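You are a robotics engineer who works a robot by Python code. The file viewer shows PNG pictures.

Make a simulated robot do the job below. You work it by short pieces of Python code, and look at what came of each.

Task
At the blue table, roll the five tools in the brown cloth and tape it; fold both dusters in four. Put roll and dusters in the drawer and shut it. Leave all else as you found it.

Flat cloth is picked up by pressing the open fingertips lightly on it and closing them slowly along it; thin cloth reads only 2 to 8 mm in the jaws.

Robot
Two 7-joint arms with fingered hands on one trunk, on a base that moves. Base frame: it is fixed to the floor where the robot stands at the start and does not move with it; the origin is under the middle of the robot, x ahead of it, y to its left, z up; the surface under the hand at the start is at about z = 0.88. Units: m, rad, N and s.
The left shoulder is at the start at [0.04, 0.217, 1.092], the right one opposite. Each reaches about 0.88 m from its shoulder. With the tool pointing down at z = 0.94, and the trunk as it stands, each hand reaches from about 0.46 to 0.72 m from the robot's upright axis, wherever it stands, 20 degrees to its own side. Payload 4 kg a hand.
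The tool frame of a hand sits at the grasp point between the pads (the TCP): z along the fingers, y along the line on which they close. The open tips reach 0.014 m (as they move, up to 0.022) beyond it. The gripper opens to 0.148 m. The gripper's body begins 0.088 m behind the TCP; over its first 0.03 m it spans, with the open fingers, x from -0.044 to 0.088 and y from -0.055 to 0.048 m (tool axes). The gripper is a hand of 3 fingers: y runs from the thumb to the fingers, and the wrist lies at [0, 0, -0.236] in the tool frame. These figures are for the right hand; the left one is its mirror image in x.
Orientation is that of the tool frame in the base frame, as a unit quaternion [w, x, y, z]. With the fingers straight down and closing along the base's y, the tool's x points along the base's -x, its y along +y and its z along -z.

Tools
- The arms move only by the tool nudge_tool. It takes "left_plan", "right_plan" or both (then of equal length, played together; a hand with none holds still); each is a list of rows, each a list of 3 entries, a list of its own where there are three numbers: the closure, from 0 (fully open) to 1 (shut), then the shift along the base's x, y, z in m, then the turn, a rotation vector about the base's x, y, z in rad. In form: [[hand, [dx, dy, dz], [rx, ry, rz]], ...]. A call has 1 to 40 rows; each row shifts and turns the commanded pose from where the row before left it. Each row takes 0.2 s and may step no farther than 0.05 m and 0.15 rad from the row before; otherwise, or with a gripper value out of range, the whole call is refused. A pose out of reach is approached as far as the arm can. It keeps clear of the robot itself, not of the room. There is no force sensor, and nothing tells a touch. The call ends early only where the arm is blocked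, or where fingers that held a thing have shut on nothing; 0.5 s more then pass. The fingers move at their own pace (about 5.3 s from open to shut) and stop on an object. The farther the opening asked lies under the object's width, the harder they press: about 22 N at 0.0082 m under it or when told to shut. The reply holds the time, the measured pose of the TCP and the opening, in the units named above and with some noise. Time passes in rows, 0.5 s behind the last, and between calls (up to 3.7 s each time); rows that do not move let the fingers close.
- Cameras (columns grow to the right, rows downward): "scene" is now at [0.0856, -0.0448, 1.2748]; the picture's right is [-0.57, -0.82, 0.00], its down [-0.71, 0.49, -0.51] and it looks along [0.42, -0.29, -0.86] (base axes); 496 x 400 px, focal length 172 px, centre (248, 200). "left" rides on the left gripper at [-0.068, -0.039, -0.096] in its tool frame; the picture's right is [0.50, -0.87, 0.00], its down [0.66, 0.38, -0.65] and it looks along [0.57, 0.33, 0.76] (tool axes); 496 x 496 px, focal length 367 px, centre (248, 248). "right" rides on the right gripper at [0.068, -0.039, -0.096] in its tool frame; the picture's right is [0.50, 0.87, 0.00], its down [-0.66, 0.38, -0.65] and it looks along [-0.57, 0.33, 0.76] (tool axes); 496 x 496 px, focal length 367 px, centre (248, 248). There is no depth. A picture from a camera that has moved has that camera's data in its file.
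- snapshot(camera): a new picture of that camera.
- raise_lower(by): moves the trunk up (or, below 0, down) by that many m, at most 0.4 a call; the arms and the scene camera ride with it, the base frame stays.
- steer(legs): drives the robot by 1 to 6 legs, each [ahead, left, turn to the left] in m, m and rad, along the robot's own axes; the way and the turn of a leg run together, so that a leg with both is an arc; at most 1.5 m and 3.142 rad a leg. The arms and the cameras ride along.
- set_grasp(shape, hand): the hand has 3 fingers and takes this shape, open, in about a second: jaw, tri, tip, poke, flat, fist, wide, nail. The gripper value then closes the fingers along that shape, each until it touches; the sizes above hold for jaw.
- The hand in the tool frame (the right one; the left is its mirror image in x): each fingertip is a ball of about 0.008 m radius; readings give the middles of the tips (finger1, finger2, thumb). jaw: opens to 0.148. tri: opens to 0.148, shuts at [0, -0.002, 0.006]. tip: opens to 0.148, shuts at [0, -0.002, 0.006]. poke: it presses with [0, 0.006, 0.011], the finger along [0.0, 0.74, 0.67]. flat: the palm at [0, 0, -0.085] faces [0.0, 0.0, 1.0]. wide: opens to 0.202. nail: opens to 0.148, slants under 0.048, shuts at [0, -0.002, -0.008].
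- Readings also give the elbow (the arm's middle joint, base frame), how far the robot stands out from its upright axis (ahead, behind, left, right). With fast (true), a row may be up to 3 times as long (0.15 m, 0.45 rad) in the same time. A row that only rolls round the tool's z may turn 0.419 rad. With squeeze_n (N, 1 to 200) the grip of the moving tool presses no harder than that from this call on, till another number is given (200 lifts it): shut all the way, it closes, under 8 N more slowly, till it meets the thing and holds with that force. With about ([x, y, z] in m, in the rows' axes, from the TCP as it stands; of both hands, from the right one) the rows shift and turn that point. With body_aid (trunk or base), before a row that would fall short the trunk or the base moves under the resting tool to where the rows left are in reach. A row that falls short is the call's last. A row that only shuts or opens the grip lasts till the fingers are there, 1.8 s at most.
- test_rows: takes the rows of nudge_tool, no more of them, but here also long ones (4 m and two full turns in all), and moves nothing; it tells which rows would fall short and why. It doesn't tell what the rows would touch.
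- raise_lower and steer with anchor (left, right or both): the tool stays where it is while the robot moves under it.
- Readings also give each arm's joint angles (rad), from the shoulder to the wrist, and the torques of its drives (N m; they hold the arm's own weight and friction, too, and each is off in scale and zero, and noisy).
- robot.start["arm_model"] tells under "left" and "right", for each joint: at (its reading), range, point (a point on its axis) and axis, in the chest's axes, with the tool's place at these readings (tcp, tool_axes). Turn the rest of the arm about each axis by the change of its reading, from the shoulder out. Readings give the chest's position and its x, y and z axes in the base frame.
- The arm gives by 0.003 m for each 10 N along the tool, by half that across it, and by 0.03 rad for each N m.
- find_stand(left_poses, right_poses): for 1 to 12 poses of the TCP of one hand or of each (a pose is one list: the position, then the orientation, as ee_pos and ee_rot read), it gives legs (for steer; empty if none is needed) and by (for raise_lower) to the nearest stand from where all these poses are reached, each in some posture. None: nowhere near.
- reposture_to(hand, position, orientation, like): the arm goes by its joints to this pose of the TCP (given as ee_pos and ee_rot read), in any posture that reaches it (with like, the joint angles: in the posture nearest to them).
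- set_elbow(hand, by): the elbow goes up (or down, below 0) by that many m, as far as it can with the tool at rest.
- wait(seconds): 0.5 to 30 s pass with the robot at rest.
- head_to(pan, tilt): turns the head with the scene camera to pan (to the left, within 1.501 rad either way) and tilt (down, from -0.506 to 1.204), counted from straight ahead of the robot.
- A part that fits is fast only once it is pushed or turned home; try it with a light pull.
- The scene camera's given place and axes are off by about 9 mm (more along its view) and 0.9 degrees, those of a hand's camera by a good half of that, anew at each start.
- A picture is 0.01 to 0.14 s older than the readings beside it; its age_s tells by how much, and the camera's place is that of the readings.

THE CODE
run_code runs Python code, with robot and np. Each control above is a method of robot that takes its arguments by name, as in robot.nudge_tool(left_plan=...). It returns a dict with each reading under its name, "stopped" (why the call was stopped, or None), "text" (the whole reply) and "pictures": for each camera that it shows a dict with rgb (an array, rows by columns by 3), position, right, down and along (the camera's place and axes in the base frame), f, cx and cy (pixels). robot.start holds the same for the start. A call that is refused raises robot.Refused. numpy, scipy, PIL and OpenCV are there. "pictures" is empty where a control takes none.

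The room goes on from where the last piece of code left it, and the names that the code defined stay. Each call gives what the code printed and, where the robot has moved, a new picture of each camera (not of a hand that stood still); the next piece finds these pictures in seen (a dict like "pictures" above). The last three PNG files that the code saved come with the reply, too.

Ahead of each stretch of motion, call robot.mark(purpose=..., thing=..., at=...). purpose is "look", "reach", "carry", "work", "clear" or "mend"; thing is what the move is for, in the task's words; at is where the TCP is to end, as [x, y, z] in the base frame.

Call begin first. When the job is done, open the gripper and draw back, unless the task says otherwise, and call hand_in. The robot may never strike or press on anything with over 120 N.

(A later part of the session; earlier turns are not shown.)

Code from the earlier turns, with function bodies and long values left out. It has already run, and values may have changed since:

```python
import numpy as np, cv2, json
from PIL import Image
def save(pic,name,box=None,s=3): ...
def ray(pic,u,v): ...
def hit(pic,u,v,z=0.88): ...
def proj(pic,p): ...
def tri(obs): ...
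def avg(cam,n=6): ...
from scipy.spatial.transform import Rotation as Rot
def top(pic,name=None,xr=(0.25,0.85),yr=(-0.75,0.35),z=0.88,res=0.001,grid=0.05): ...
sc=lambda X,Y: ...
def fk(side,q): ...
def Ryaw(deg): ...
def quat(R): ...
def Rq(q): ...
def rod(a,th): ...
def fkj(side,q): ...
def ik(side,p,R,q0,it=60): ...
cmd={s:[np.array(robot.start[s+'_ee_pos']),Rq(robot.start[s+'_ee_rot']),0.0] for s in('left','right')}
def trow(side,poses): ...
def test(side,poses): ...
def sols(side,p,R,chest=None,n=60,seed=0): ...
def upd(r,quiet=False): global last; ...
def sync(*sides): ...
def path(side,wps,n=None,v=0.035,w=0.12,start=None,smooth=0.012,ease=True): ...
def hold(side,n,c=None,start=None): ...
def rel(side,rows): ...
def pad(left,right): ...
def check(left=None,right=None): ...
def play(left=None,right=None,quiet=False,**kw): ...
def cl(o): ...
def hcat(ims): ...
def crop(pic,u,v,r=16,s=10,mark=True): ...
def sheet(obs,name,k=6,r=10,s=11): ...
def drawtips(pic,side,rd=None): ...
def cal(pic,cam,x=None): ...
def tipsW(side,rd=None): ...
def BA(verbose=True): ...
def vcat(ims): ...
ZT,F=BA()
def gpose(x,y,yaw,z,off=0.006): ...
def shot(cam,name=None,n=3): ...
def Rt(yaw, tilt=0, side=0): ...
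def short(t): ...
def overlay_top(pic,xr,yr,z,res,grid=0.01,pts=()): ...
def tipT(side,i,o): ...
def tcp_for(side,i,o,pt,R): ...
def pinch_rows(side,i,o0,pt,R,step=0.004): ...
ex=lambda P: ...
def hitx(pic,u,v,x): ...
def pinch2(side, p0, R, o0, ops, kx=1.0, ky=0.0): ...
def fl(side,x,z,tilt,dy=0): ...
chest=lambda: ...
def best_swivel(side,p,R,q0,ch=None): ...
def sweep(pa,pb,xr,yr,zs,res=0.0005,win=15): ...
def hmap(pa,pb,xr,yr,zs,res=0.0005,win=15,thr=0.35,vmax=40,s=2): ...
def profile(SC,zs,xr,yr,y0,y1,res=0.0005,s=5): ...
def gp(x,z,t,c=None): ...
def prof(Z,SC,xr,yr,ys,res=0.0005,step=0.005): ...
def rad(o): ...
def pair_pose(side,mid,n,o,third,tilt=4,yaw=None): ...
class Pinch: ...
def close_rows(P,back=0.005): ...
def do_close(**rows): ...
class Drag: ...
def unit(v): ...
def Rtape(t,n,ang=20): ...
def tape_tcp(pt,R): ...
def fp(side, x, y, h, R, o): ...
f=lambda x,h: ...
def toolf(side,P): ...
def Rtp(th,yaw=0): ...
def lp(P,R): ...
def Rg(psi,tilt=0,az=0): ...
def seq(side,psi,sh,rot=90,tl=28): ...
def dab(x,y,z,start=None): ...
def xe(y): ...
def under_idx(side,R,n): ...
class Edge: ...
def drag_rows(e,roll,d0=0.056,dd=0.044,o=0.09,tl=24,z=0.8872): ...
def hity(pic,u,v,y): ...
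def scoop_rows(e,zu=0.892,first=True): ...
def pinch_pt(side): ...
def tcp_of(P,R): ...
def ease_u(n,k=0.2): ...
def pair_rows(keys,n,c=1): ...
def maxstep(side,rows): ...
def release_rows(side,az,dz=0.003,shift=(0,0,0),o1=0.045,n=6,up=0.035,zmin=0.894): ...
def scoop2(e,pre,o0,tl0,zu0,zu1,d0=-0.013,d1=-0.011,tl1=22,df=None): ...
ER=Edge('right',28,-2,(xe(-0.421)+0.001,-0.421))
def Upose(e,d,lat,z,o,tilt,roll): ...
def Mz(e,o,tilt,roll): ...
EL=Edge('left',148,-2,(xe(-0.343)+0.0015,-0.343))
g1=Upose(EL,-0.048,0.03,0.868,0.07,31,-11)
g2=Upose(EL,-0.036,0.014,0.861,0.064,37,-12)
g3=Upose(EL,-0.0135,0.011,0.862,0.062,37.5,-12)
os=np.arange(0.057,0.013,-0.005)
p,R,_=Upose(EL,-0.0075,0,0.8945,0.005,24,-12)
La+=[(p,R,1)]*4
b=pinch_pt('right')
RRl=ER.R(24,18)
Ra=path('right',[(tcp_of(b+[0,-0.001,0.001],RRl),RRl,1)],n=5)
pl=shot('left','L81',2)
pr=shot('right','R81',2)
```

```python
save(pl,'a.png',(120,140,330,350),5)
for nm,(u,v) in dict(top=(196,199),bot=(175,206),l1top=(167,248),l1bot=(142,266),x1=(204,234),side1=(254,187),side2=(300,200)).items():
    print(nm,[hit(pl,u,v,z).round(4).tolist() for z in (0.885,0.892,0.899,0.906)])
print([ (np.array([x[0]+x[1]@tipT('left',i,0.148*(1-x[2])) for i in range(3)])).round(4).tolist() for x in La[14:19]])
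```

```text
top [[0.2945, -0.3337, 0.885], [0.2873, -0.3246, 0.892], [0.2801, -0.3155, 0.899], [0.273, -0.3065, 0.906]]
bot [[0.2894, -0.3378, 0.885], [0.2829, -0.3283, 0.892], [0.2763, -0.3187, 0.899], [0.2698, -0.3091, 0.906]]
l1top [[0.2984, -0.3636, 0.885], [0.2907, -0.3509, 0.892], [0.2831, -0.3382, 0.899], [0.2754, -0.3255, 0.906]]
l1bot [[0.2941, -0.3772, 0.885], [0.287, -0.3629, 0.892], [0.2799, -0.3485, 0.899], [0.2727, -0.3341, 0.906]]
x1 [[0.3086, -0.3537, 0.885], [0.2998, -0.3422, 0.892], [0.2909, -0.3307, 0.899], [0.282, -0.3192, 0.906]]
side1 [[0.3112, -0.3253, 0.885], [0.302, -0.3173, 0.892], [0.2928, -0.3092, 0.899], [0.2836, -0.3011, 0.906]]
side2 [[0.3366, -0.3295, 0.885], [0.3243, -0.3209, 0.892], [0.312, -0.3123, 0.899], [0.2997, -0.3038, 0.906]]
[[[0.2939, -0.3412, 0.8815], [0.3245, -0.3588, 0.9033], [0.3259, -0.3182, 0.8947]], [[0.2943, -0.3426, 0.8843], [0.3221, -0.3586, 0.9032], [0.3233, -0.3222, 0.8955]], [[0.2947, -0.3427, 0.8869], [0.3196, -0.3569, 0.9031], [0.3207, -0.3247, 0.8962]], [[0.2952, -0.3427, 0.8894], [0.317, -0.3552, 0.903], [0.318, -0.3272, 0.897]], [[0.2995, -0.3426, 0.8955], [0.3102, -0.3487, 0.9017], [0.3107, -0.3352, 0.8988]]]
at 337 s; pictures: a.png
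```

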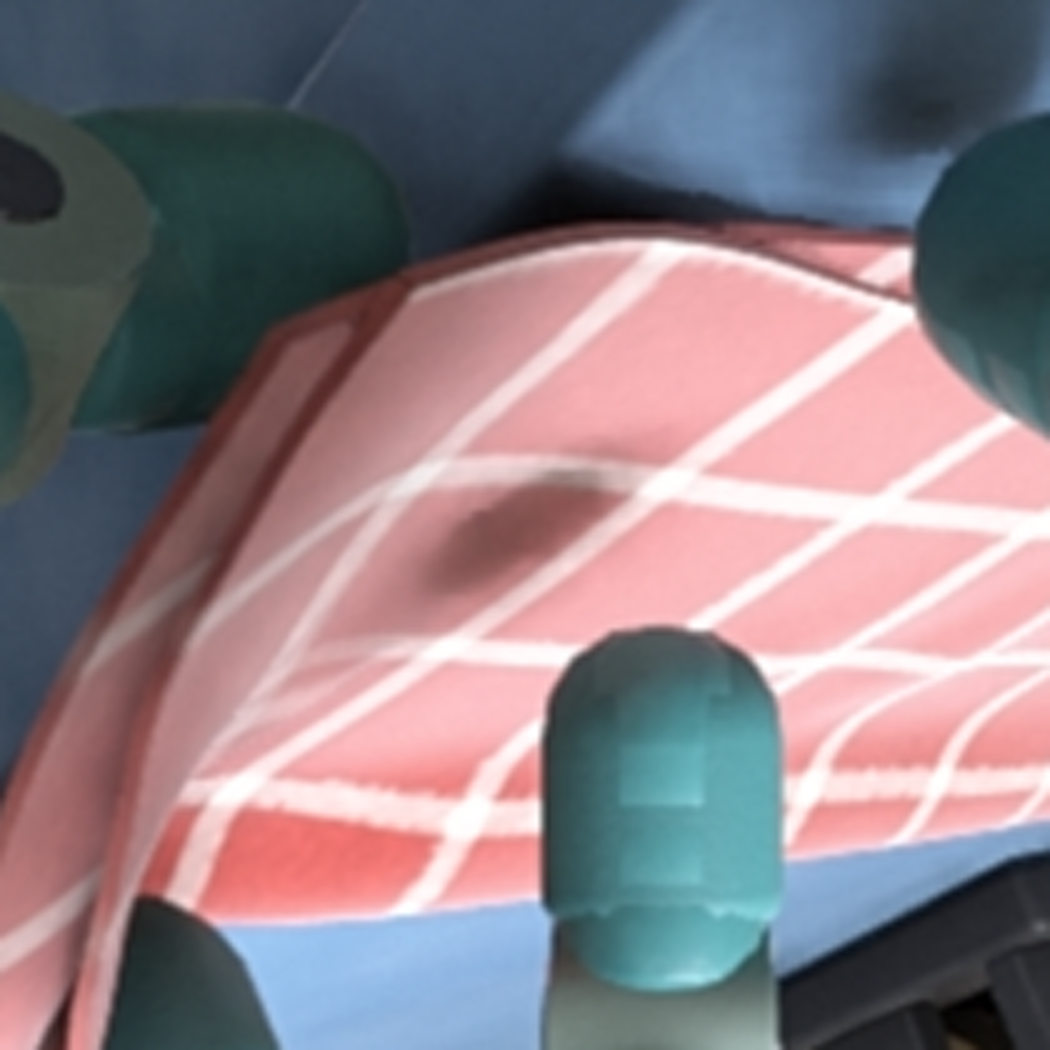

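```python
r=play(La[14:])
pl=shot('left','L82',2); pr=shot('right','R82',2)
Image.fromarray(hcat([cv2.resize(p['rgb'],None,fx=1.7,fy=1.7) for p in (pl,pr)])).save('b.png')
print(pinch_pt('left'),pinch_pt('right'))
```

```text
t=339.1 stopped: None | base [-0.1217, -0.3285, -0.001] chest [-0.1155, -0.3285, 1.0929]
  left [ 0.304  -0.3416  0.9045] err mm [-0.4 -0.6  0.5] rot [-0.2  0.2 -0.2] open 0.0 q [ 1.69  0.33 -1.61  2.26 -2.48  1.74  2.49]
     tips [[0.2998, -0.3448, 0.8936], [0.3114, -0.3501, 0.9006], [0.3109, -0.3364, 0.8981]] tau [17.89, 0.12, 4.16, -1.26, -0.21, 0.01, -0.12]
  right [ 0.2991 -0.424   0.907 ] err mm [ 0.3 -0.1 -0.8] rot [ 0.  -0.1 -0.3] open 0.0 q [ 1.88  0.7  -1.86  2.46 -2.4   1.37  2.65]
     tips [[0.2947, -0.4186, 0.8973], [0.308, -0.4166, 0.9045], [0.3051, -0.4285, 0.9006]] tau [14.24, -0.94, 6.25, -0.81, -0.32, 0.04, 0.01]
[ 0.3072 -0.3424  0.8978] [ 0.3017 -0.422   0.9017]
at 339 s; pictures: scene, left, b.png
```

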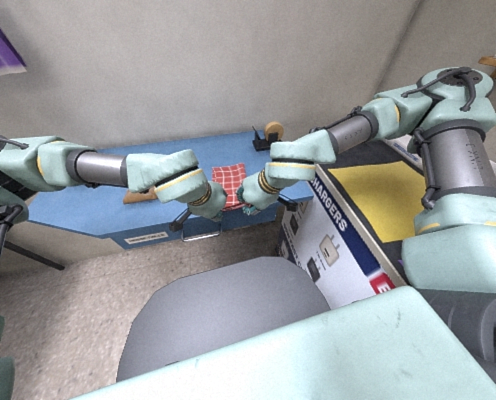

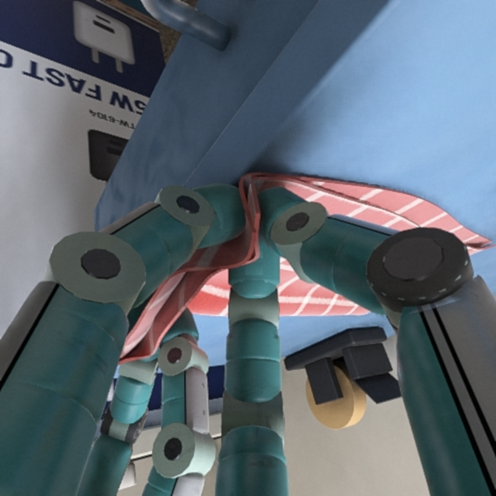

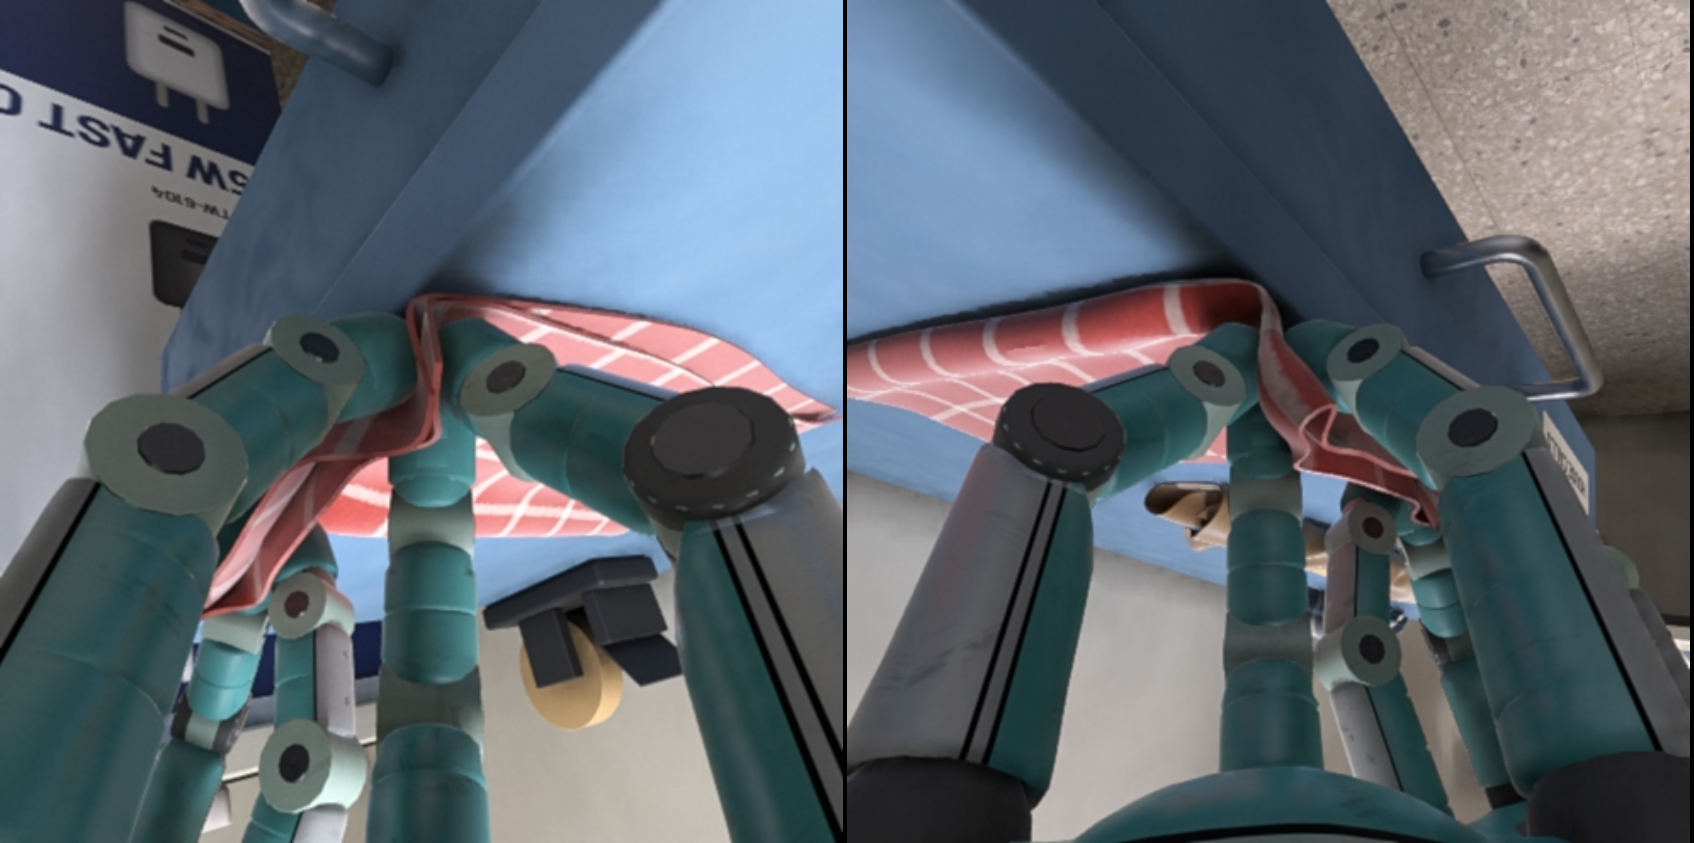

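```python
def RLR(tl,az=-6,lean=(13,16)):
    nn=np.array([np.cos(np.radians(az)),np.sin(np.radians(az)),0])
    return (Rot.from_rotvec(-nn*np.radians(lean[0])).as_matrix()@Rg(150+az,tl,az),Rot.from_rotvec(nn*np.radians(lean[1])).as_matrix()@Rg(30+az,tl,az))
c0=(pinch_pt('left')+pinch_pt('right'))/2; c1=np.array([0.4945,-0.4045,0.903]); S2=0.0795
def arcpt(th,h=0.083):
    f_=(1-np.cos(np.radians(th)))/2; f_=0.8*f_+0.2*th/180
    return c0+(c1-c0)*f_+[0,0,h*np.sin(np.radians(th))]
keys=[(th/125,arcpt(th),-5,S2,*RLR(24-24*th/140)) for th in (25,50,75,100,125)]
La,Ra=pair_rows(keys,13); print(maxstep('left',La),check(La,Ra))
robot.mark(purpose='work',thing='red duster',at=[float(x) for x in tcp_of(c1,np.eye(3))])
r=play(La,Ra)
pl=shot('left','L83',2); pr=shot('right','R83',2); ps=shot('scene','S83',2)
Image.fromarray(hcat([cv2.resize(p['rgb'],None,fx=1.7,fy=1.7) for p in (pl,pr)])).save('b.png')
ims=[top(p,None,(0.30,0.58),(-0.52,-0.28),z=ZT+0.004,res=0.0005,grid=0.02) for p in (pl,pr,ps)]
Image.fromarray(hcat(ims)).save('a.png')
```

```text
(np.float64(0.02), np.float64(0.051)) every row is in reach
left fingertips at the last pose, as now bent (base frame): [[0.445, -0.36, 0.968], [0.458, -0.368, 0.971], [0.459, -0.353, 0.969]]
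right fingertips at the last pose, as now bent (base frame): [[0.439, -0.436, 0.969], [0.453, -0.433, 0.971], [0.45, -0.446, 0.968]]
t=342.2 stopped: None | base [-0.1217, -0.3285, -0.001] chest [-0.1144, -0.3286, 1.0919]
  left [ 0.4547 -0.3583  0.9772] err mm [ 0.9 -0.2  0.2] rot [-0.2  0.2 -0.1] open 0.0 q [ 1.78  0.16 -1.56  1.18 -1.86  1.79  1.42]
     tips [[0.4465, -0.3605, 0.9685], [0.4589, -0.3676, 0.9711], [0.4591, -0.3549, 0.9686]] tau [24.87, 1.25, 3.58, -2.58, -0.08, 0.08, -0.06]
  right [ 0.4466 -0.441   0.9763] err mm [ 0.1 -0.2 -0.7] rot [0.  0.1 0. ] open 0.0 q [ 1.92  0.53 -1.79  1.48 -1.61  1.54  1.6 ]
     tips [[0.4391, -0.4358, 0.9674], [0.4537, -0.4332, 0.9708], [0.4502, -0.4454, 0.9682]] tau [19.57, 0.15, 6.95, -2.22, -0.2, 0.01, 0.05]
at 343 s; pictures: scene, right, left, b.png, a.png
```

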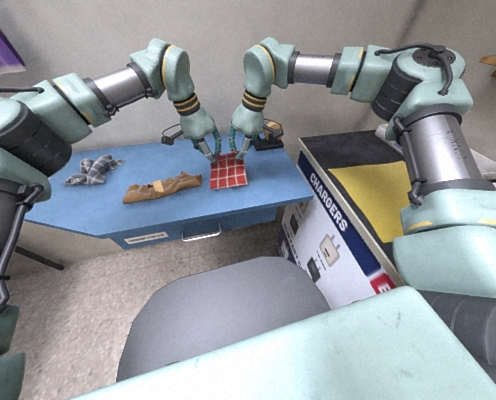

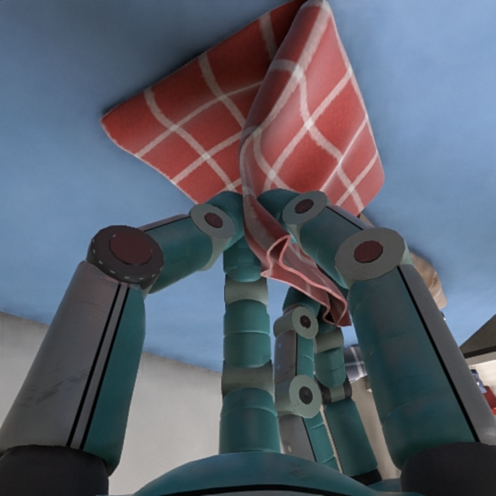

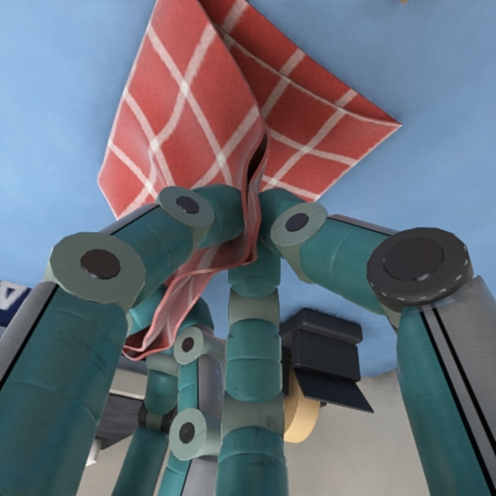

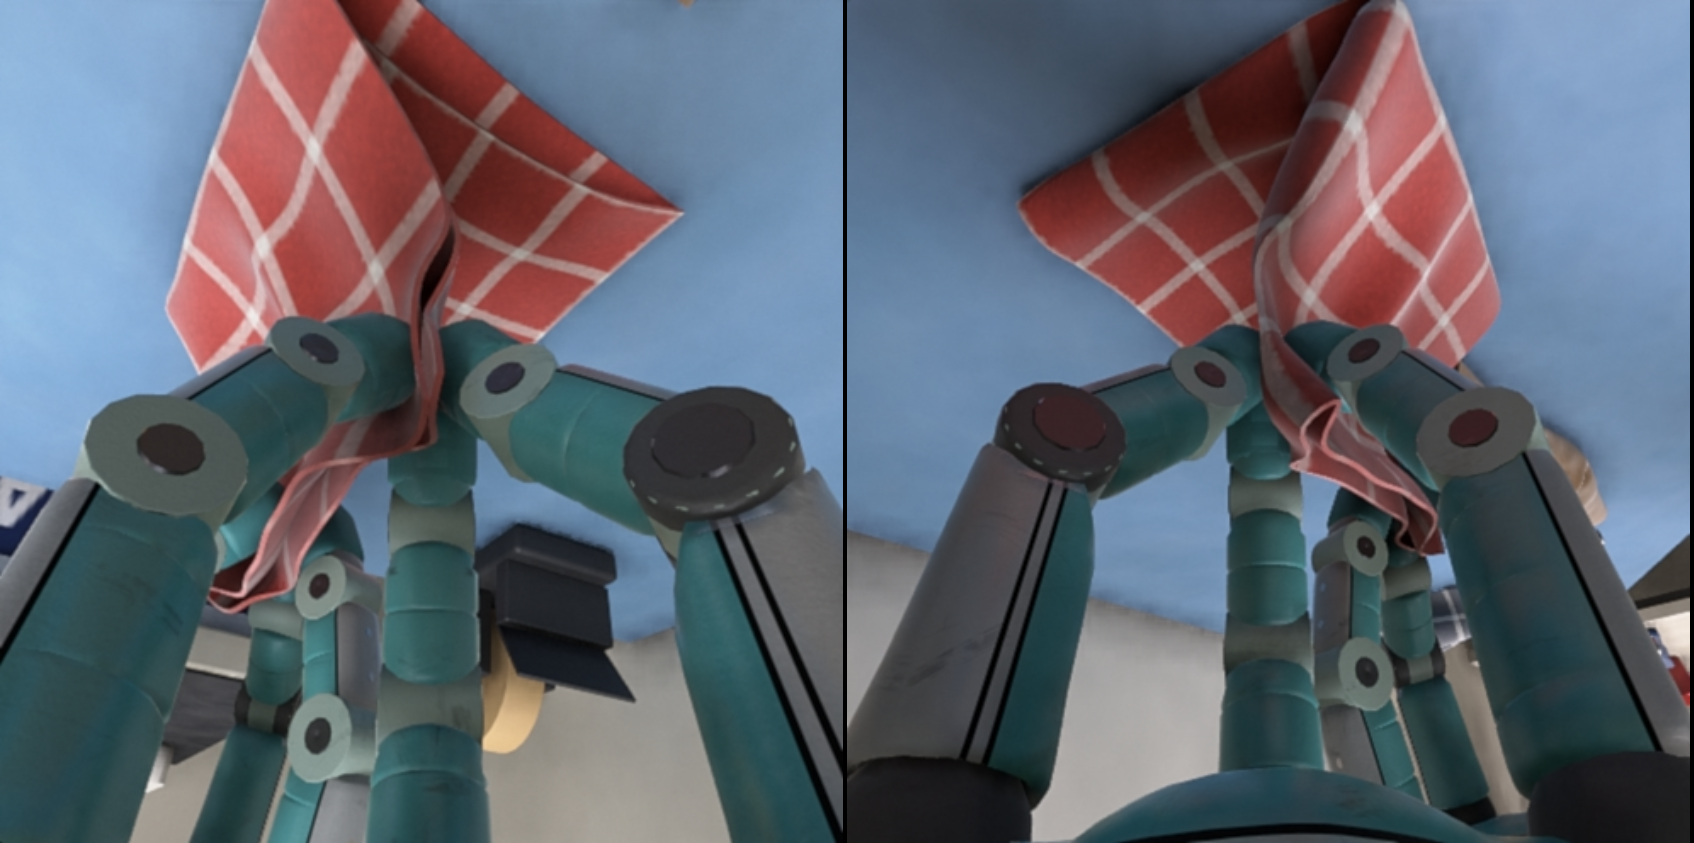

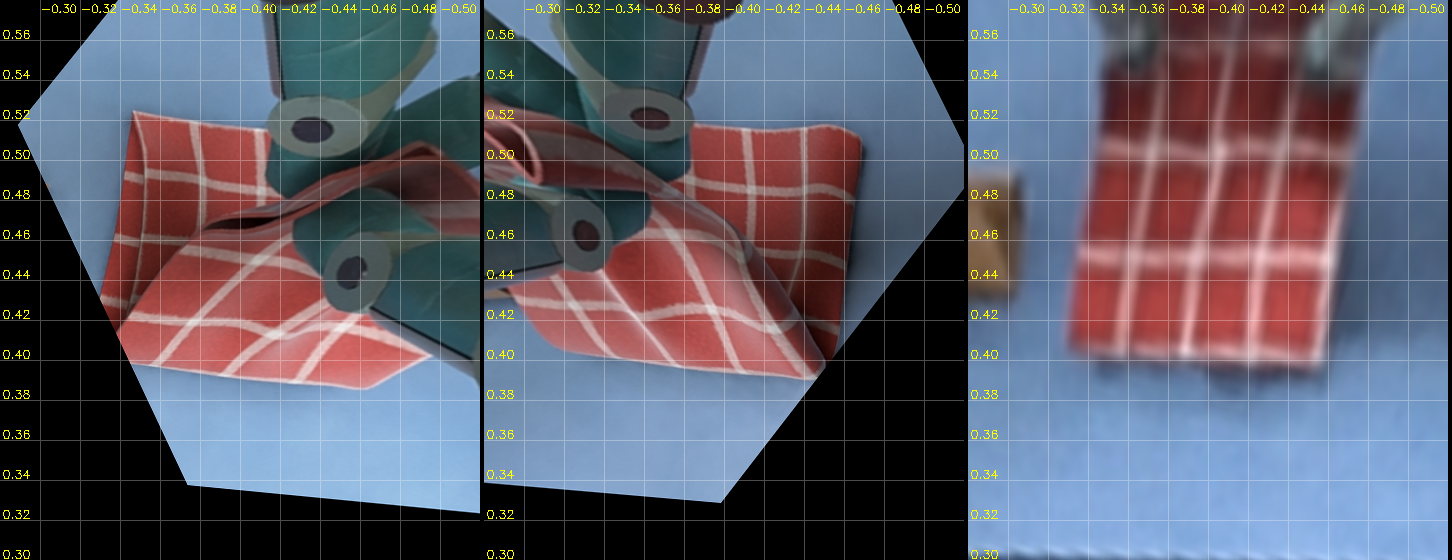

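```python
keys=[(0.5,(0.478,-0.402,0.94),-7,S2,*RLR(0,-7)),(1.0,(0.492,-0.404,0.904),-8,S2,*RLR(-3,-7))]
La,Ra=pair_rows(keys,7); print(check(La,Ra).split('\n')[0])
r=play(La,Ra)
pl=shot('left','L84',2); pr=shot('right','R84',2); ps=shot('scene','S84',2)
Image.fromarray(hcat([cv2.resize(p['rgb'],None,fx=1.7,fy=1.7) for p in (pl,pr)])).save('b.png')
ims=[top(p,None,(0.36,0.58),(-0.52,-0.28),z=ZT+0.004,res=0.0005,grid=0.02) for p in (pl,pr,ps)]
Image.fromarray(hcat(ims)).save('a.png')
```

```text
every row is in reach
t=344.8 stopped: None | base [-0.1217, -0.3285, -0.001] chest [-0.114, -0.3288, 1.0919]
  left [ 0.4999 -0.3635  0.9111] err mm [ 1.8 -0.4  0.3] rot [ 0.2  0.1 -0.1] open 0.0 q [ 1.68 -0.03 -1.65  0.67 -1.81  1.85  1.04]
     tips [[0.4909, -0.3652, 0.9032], [0.5032, -0.3729, 0.9045], [0.5036, -0.3601, 0.9022]] tau [27.41, 1.09, 2.62, -2.17, -0.16, -0.02, -0.03]
  right [ 0.4872 -0.4455  0.9098] err mm [ 0.6 -0.2 -0.9] rot [-0.1  0.   0.1] open 0.0 q [ 1.78  0.43 -1.83  1.18 -1.57  1.57  1.38]
     tips [[0.4789, -0.4404, 0.9017], [0.4936, -0.4376, 0.9037], [0.4901, -0.4498, 0.9013]] tau [21.39, -0.1, 6.42, -2.14, 0.15, 0.22, -0.01]
at 345 s; pictures: scene, right, left, b.png, a.png
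```

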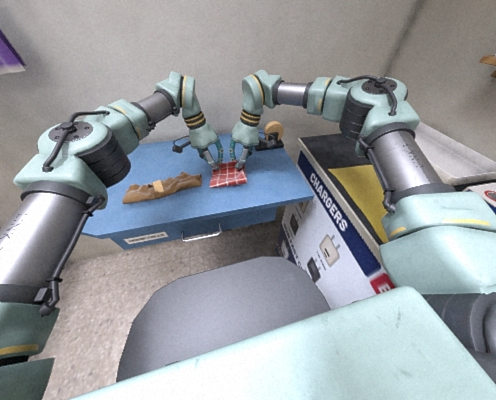

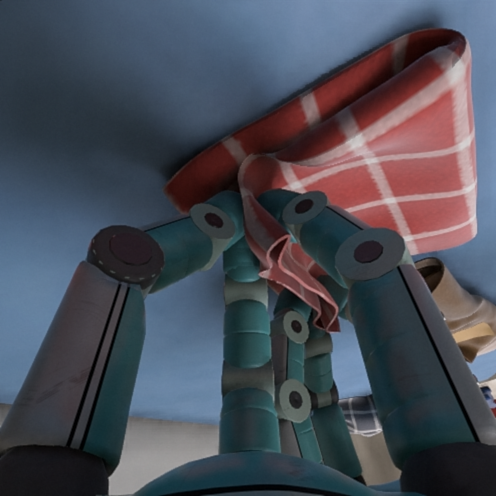

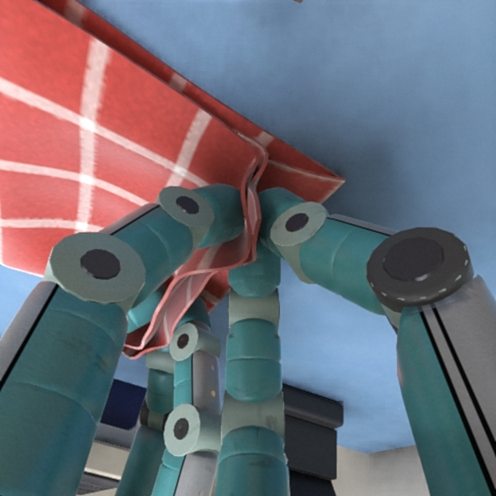

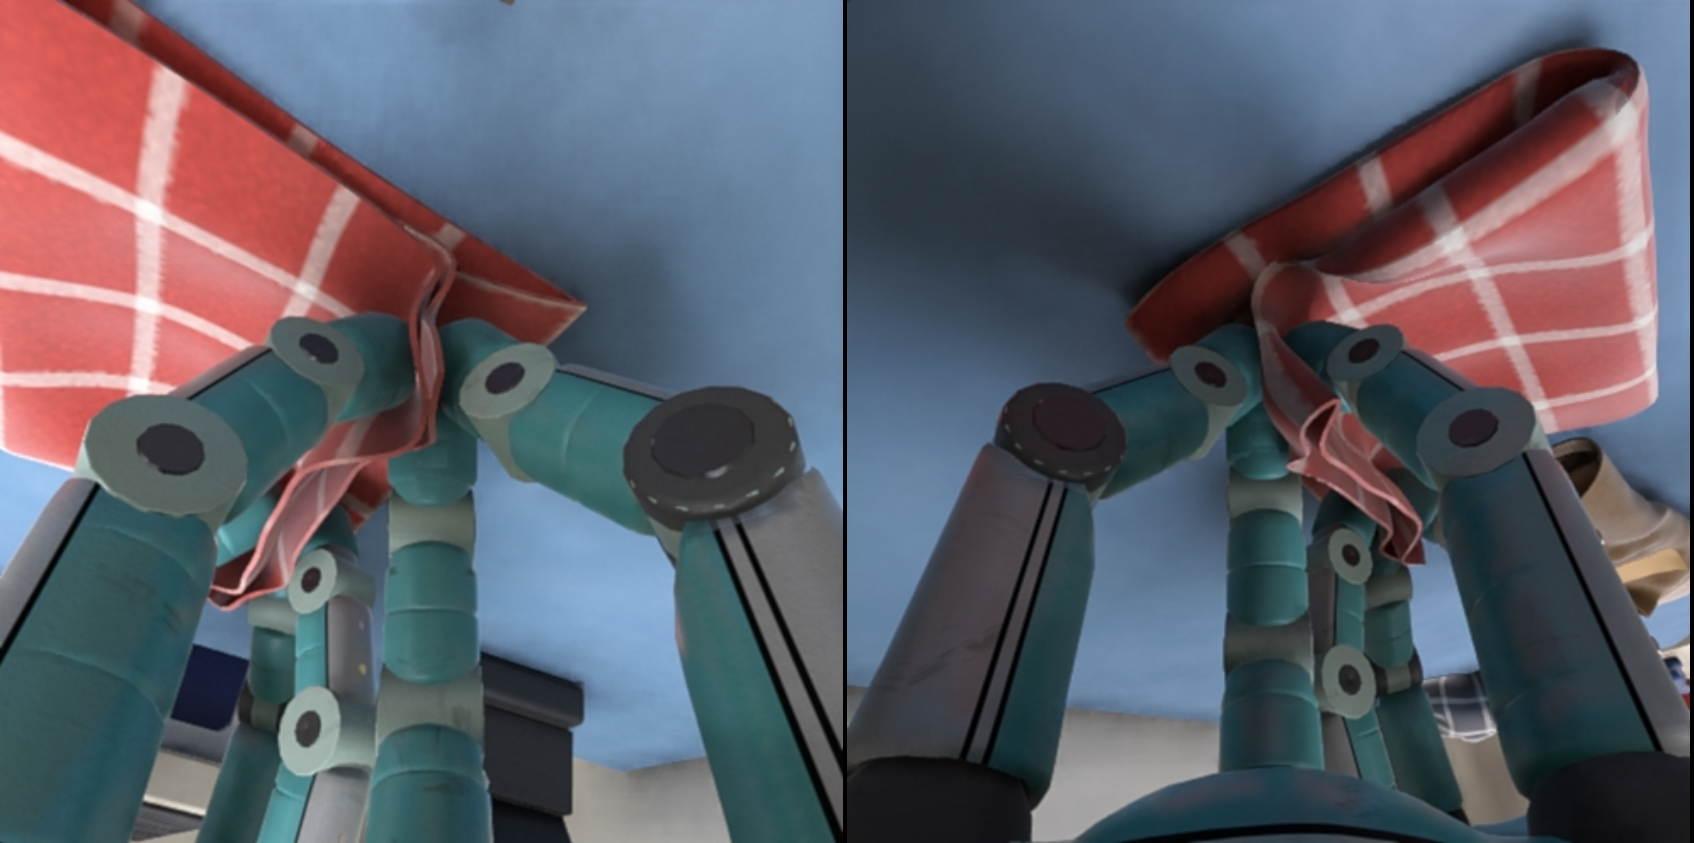

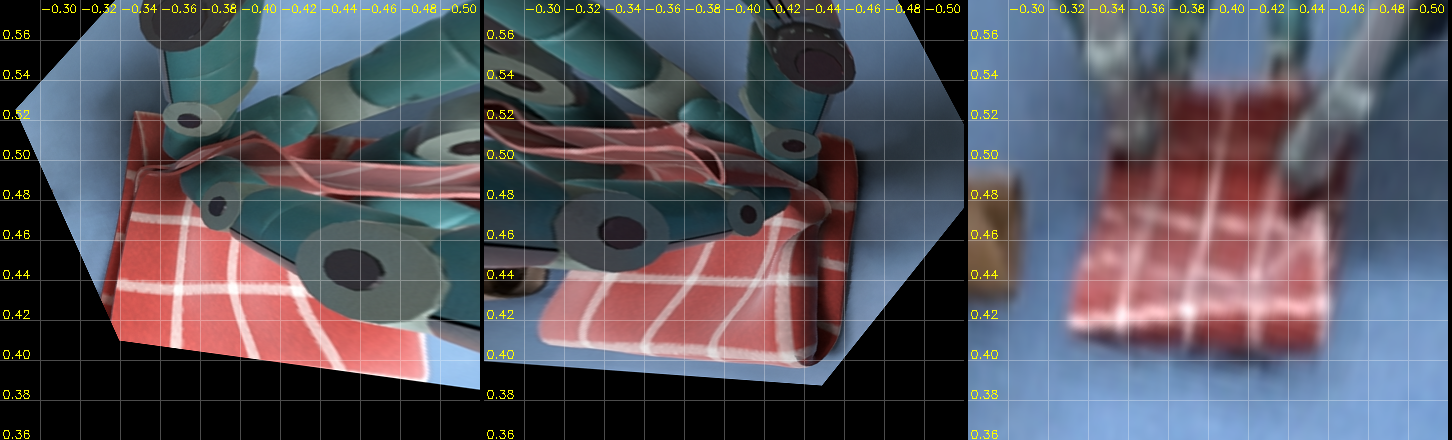

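```python
a=pinch_pt('left'); b=pinch_pt('right')
La=path('left',[(tcp_of(a+[-0.007,0.002,0],cmd['left'][1]),None,1)],n=4); Ra=path('right',[(tcp_of(b+[-0.017,0.002,0.002],cmd['right'][1]),None,1)],n=4)
r=play(La,Ra,quiet=True)
pl=shot('left','L85',2); pr=shot('right','R85',2); ps=shot('scene','S85',2)
Image.fromarray(hcat([cv2.resize(p['rgb'],None,fx=1.7,fy=1.7) for p in (pl,pr)])).save('b.png')
ims=[top(p,None,(0.36,0.58),(-0.52,-0.28),z=ZT+0.004,res=0.0005,grid=0.02) for p in (pl,pr,ps)]
Image.fromarray(hcat(ims)).save('a.png')
```

```text
at 346 s; pictures: scene, right, left, b.png, a.png
```

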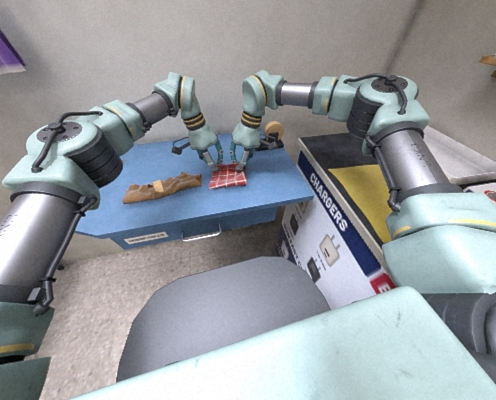

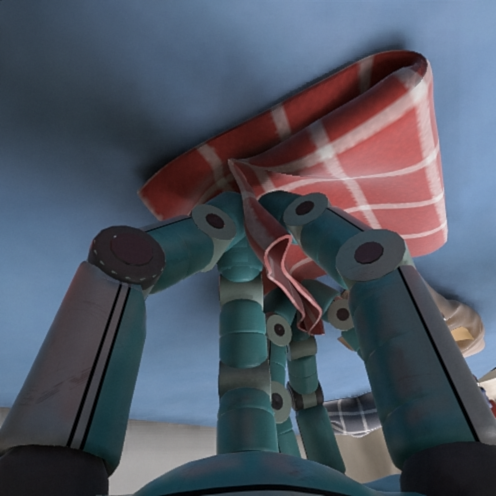

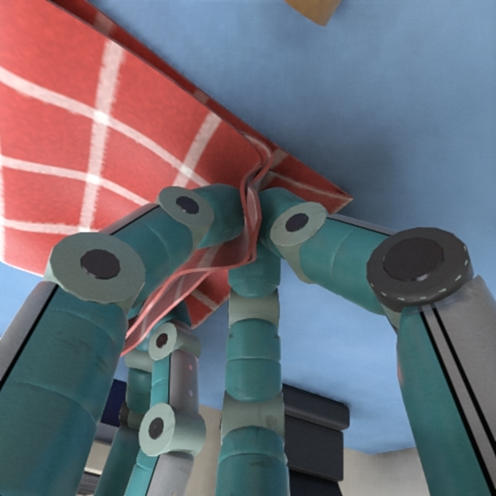

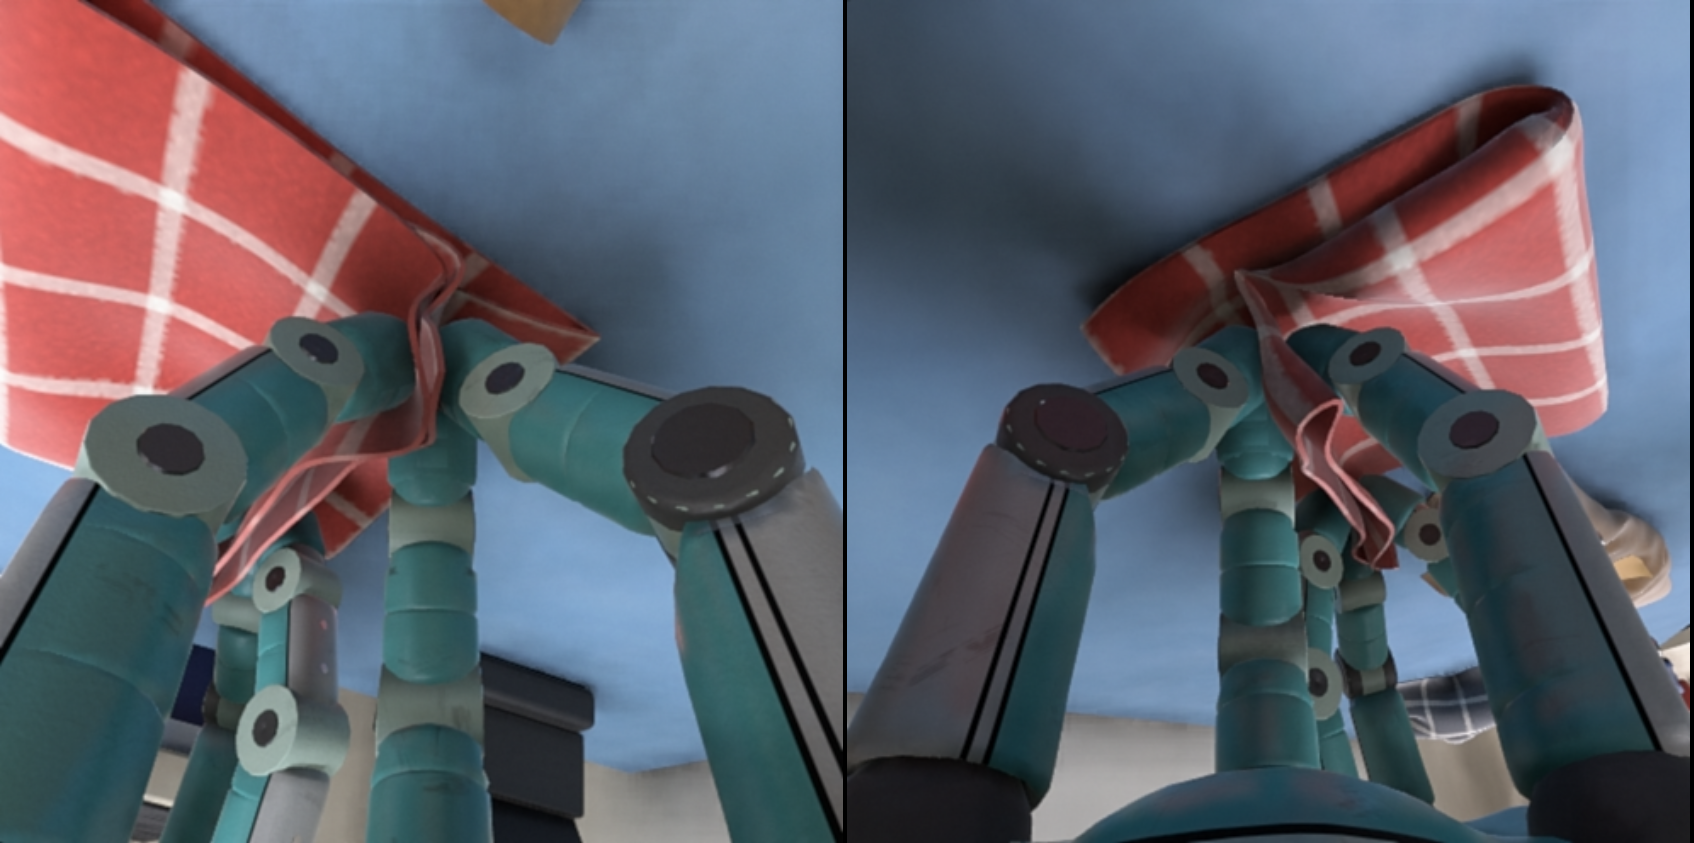

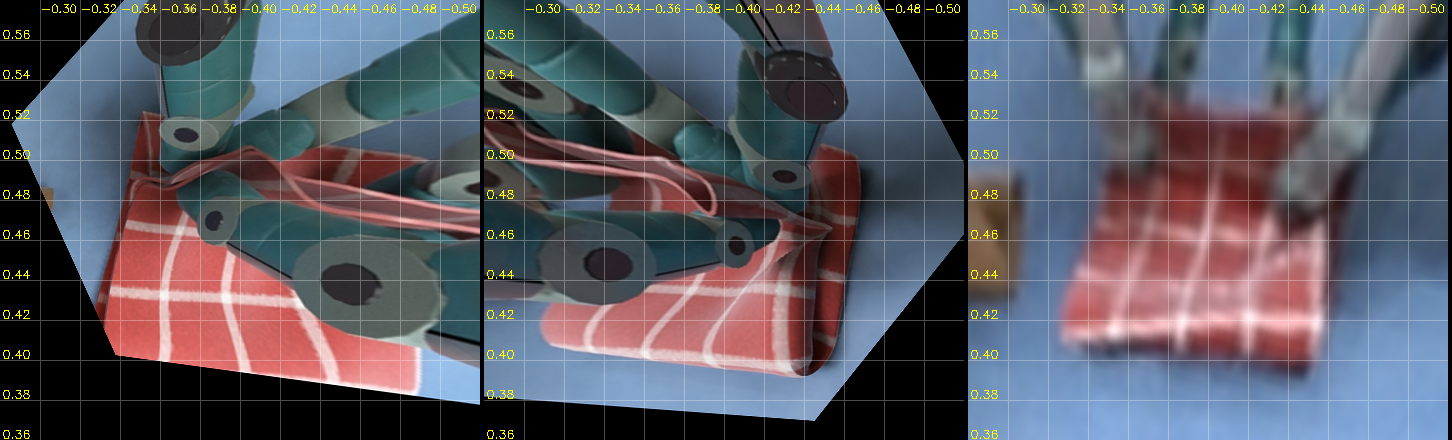

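```python
def sweep_release(side,az,lat,z1,fw=0.032,o1=0.032):
    p,R,_=cmd[side]; nn=np.array([np.cos(np.radians(az)),np.sin(np.radians(az)),0]); l=np.array([-nn[1],nn[0],0]); i=under_idx(side,R,nn)
    U0=p+R@tipT(side,i,0.002); ax=np.array([nn[1],-nn[0],0]); rows=[]
    for f_,o,tl,zz in [(0,0.016,0,0.3),(0.03,0.024,1,0.6),(0.15,o1,3,1),(0.4,o1,6,1),(0.7,o1,9,1),(1,o1,11,1)]:
        Rk=Rot.from_rotvec(ax*np.radians(tl)).as_matrix()@R; U=U0+nn*fw*f_+l*lat*min(1,o/o1); U[2]=U0[2]+(z1-U0[2])*zz
        rows.append((U-Rk@tipT(side,i,o),Rk,cl(o)))
    rows+=path(side,[(rows[-1][0]+nn*0.004+l*lat*2+[0,0,0.045],None,cl(o1))],n=4,start=rows[-1])
    return rows
La=sweep_release('left',-7,0.005,0.904); Ra=sweep_release('right',-7,-0.005,0.909)
print(check(La,Ra).split('\n')[0])
robot.mark(purpose='clear',thing='red duster',at=[float(x) for x in Ra[-1][0]])
r=play(La,Ra)
pl=shot('left','L86',2); pr=shot('right','R86',2); ps=shot('scene','S86',2)
Image.fromarray(hcat([cv2.resize(p['rgb'],None,fx=1.7,fy=1.7) for p in (pl,pr)])).save('b.png')
ims=[top(p,None,(0.36,0.58),(-0.52,-0.28),z=ZT+0.008,res=0.0005,grid=0.02) for p in (pl,pr,ps)]
Image.fromarray(hcat(ims)).save('a.png')
```

```text
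every row is in reach
t=349.4 stopped: None | base [-0.1217, -0.3285, -0.001] chest [-0.114, -0.3286, 1.0919]
  left [ 0.5422 -0.3518  0.9588] err mm [0.  0.7 0.6] rot [ 0.2  0.3 -0.2] open 0.031 q [ 1.75 -0.   -1.62  0.68 -1.83  1.74  1.04]
     tips [[0.5206, -0.3505, 0.9495], [0.5505, -0.3746, 0.9596], [0.5579, -0.3354, 0.9502]] tau [27.08, -0.02, 3.38, -1.31, 0.05, -0.12, 0.01]
  right [ 0.5176 -0.4643  0.9621] err mm [ 0.5 -0.3 -1. ] rot [0.1 0.1 0.2] open 0.0328 q [ 1.87  0.47 -1.81  1.23 -1.64  1.5   1.4 ]
     tips [[0.4954, -0.46, 0.9534], [0.5314, -0.4443, 0.9638], [0.5285, -0.483, 0.9527]] tau [20.54, -0.59, 7.18, -2.22, 0.18, -0.11, 0.02]
at 349 s; pictures: scene, right, left, b.png, a.png
```

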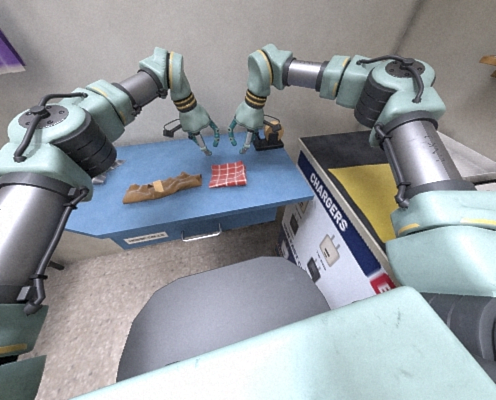

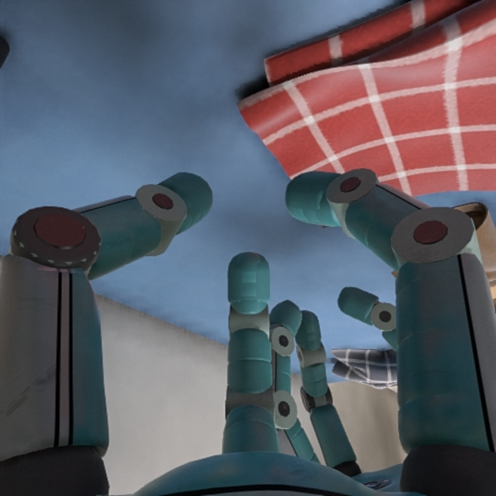

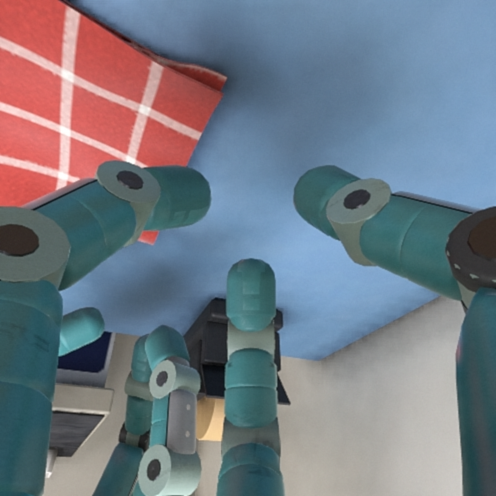

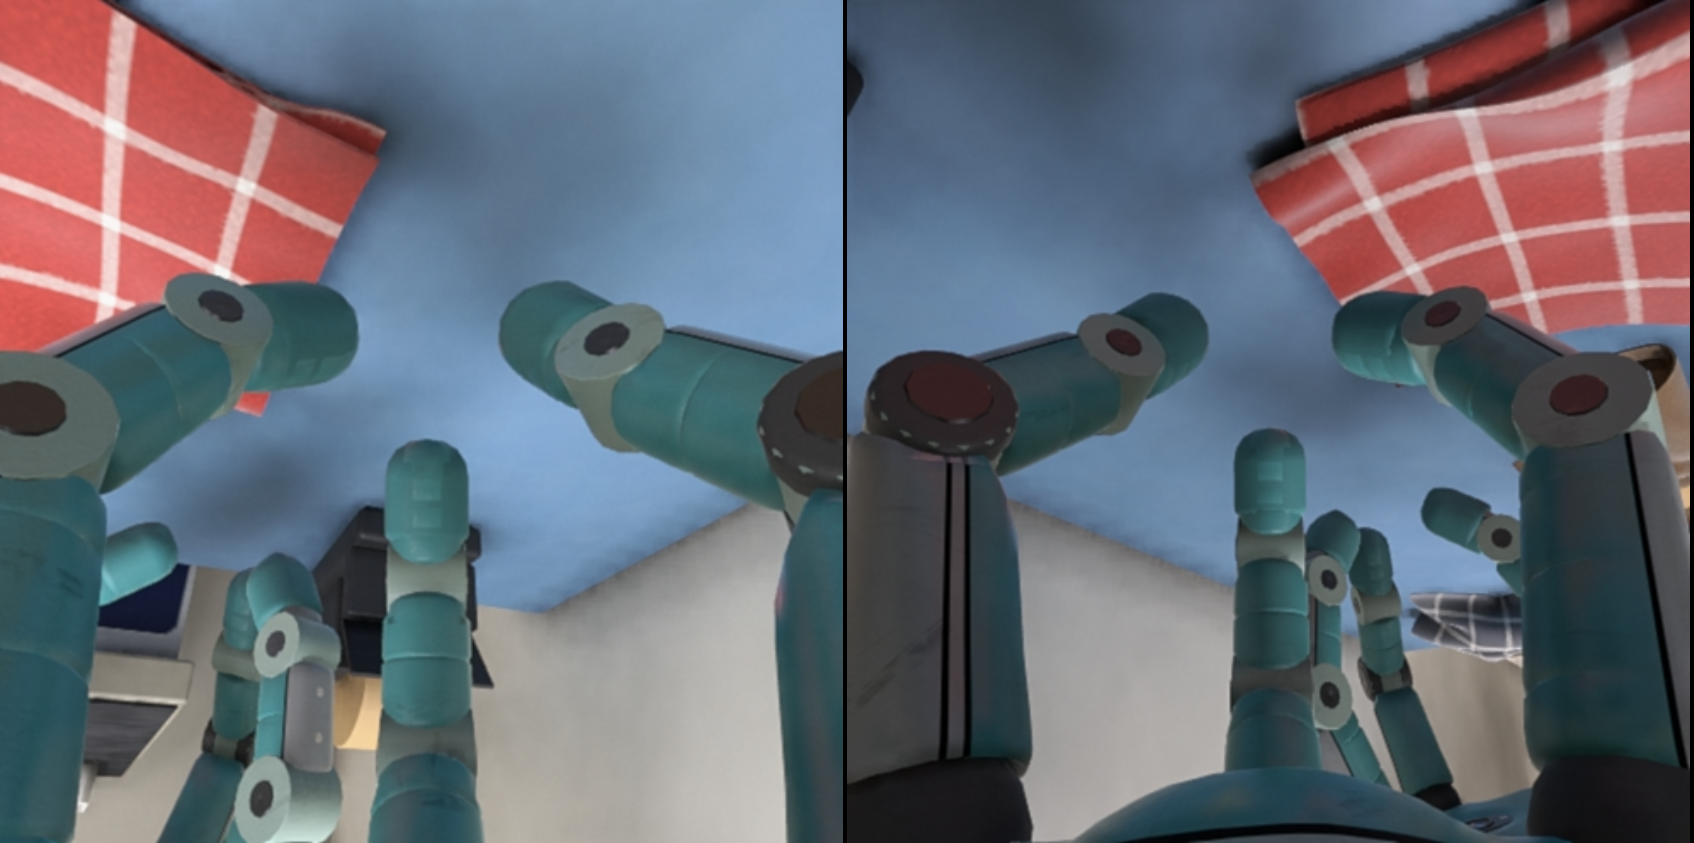

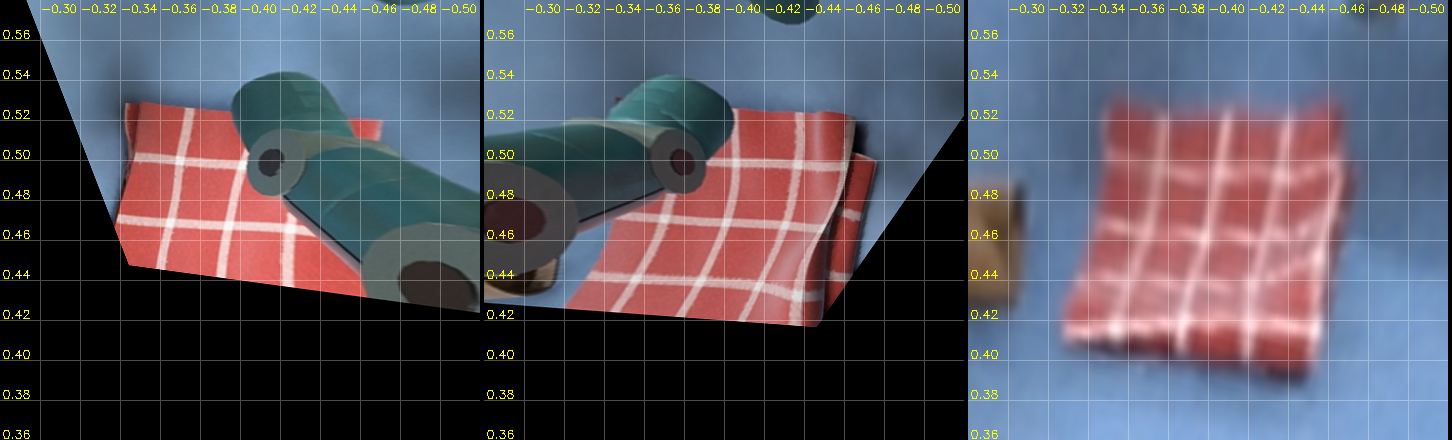

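```python
robot.mark(purpose='reach',thing='grey duster',at=[0.45,-0.22,1.03])
La=path('left',[((0.45,-0.22,1.02),Rg(90,0,0),cl(0.07))],n=10); Ra=path('right',[((0.44,-0.46,1.02),Rg(90,0,0),cl(0.07))],n=10)
print(maxstep('left',La),maxstep('right',Ra))
r=play(La,Ra,quiet=True)
r=robot.head_to(pan=1.2,tilt=0.75); upd(r)
ps=shot('scene','S87',3); save(ps,'a.png',None,2)
top(ps,'b.png',(-0.7,1.0),(-0.3,1.4),z=0.0,res=0.002,grid=0.1)
```

```text
(np.float64(0.022), np.float64(0.117)) (np.float64(0.012), np.float64(0.147))
t=354.4 stopped: None | base [-0.1217, -0.3285, -0.001] chest [-0.1144, -0.3279, 1.0919]
  left [ 0.4505 -0.2199  1.0202] err mm [0.5 0.1 0.2] rot [-0.2  0.4 -0.1] open 0.0691 q [ 2.    0.32 -1.81  1.23 -1.81  1.98  0.22]
     tips [[0.4292, -0.183, 1.0143], [0.4294, -0.2569, 1.0152], [0.4943, -0.2203, 1.0137]] tau [23.72, -0.8, 4.15, -3.47, 0.04, -0.07, 0.02]
  right [ 0.4406 -0.4602  1.0197] err mm [ 0.6 -0.2 -0.3] rot [-0.1  0.2 -0.3] open 0.0698 q [ 2.09  0.36 -1.96  1.31 -1.64  1.85  0.26]
     tips [[0.4181, -0.4974, 1.0141], [0.4189, -0.4223, 1.0132], [0.4837, -0.4611, 1.014]] tau [19.56, -0.72, 6.59, -3.6, 0.05, 0.0, 0.05]
at 354 s; pictures: scene, right, left, a.png, b.png
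```

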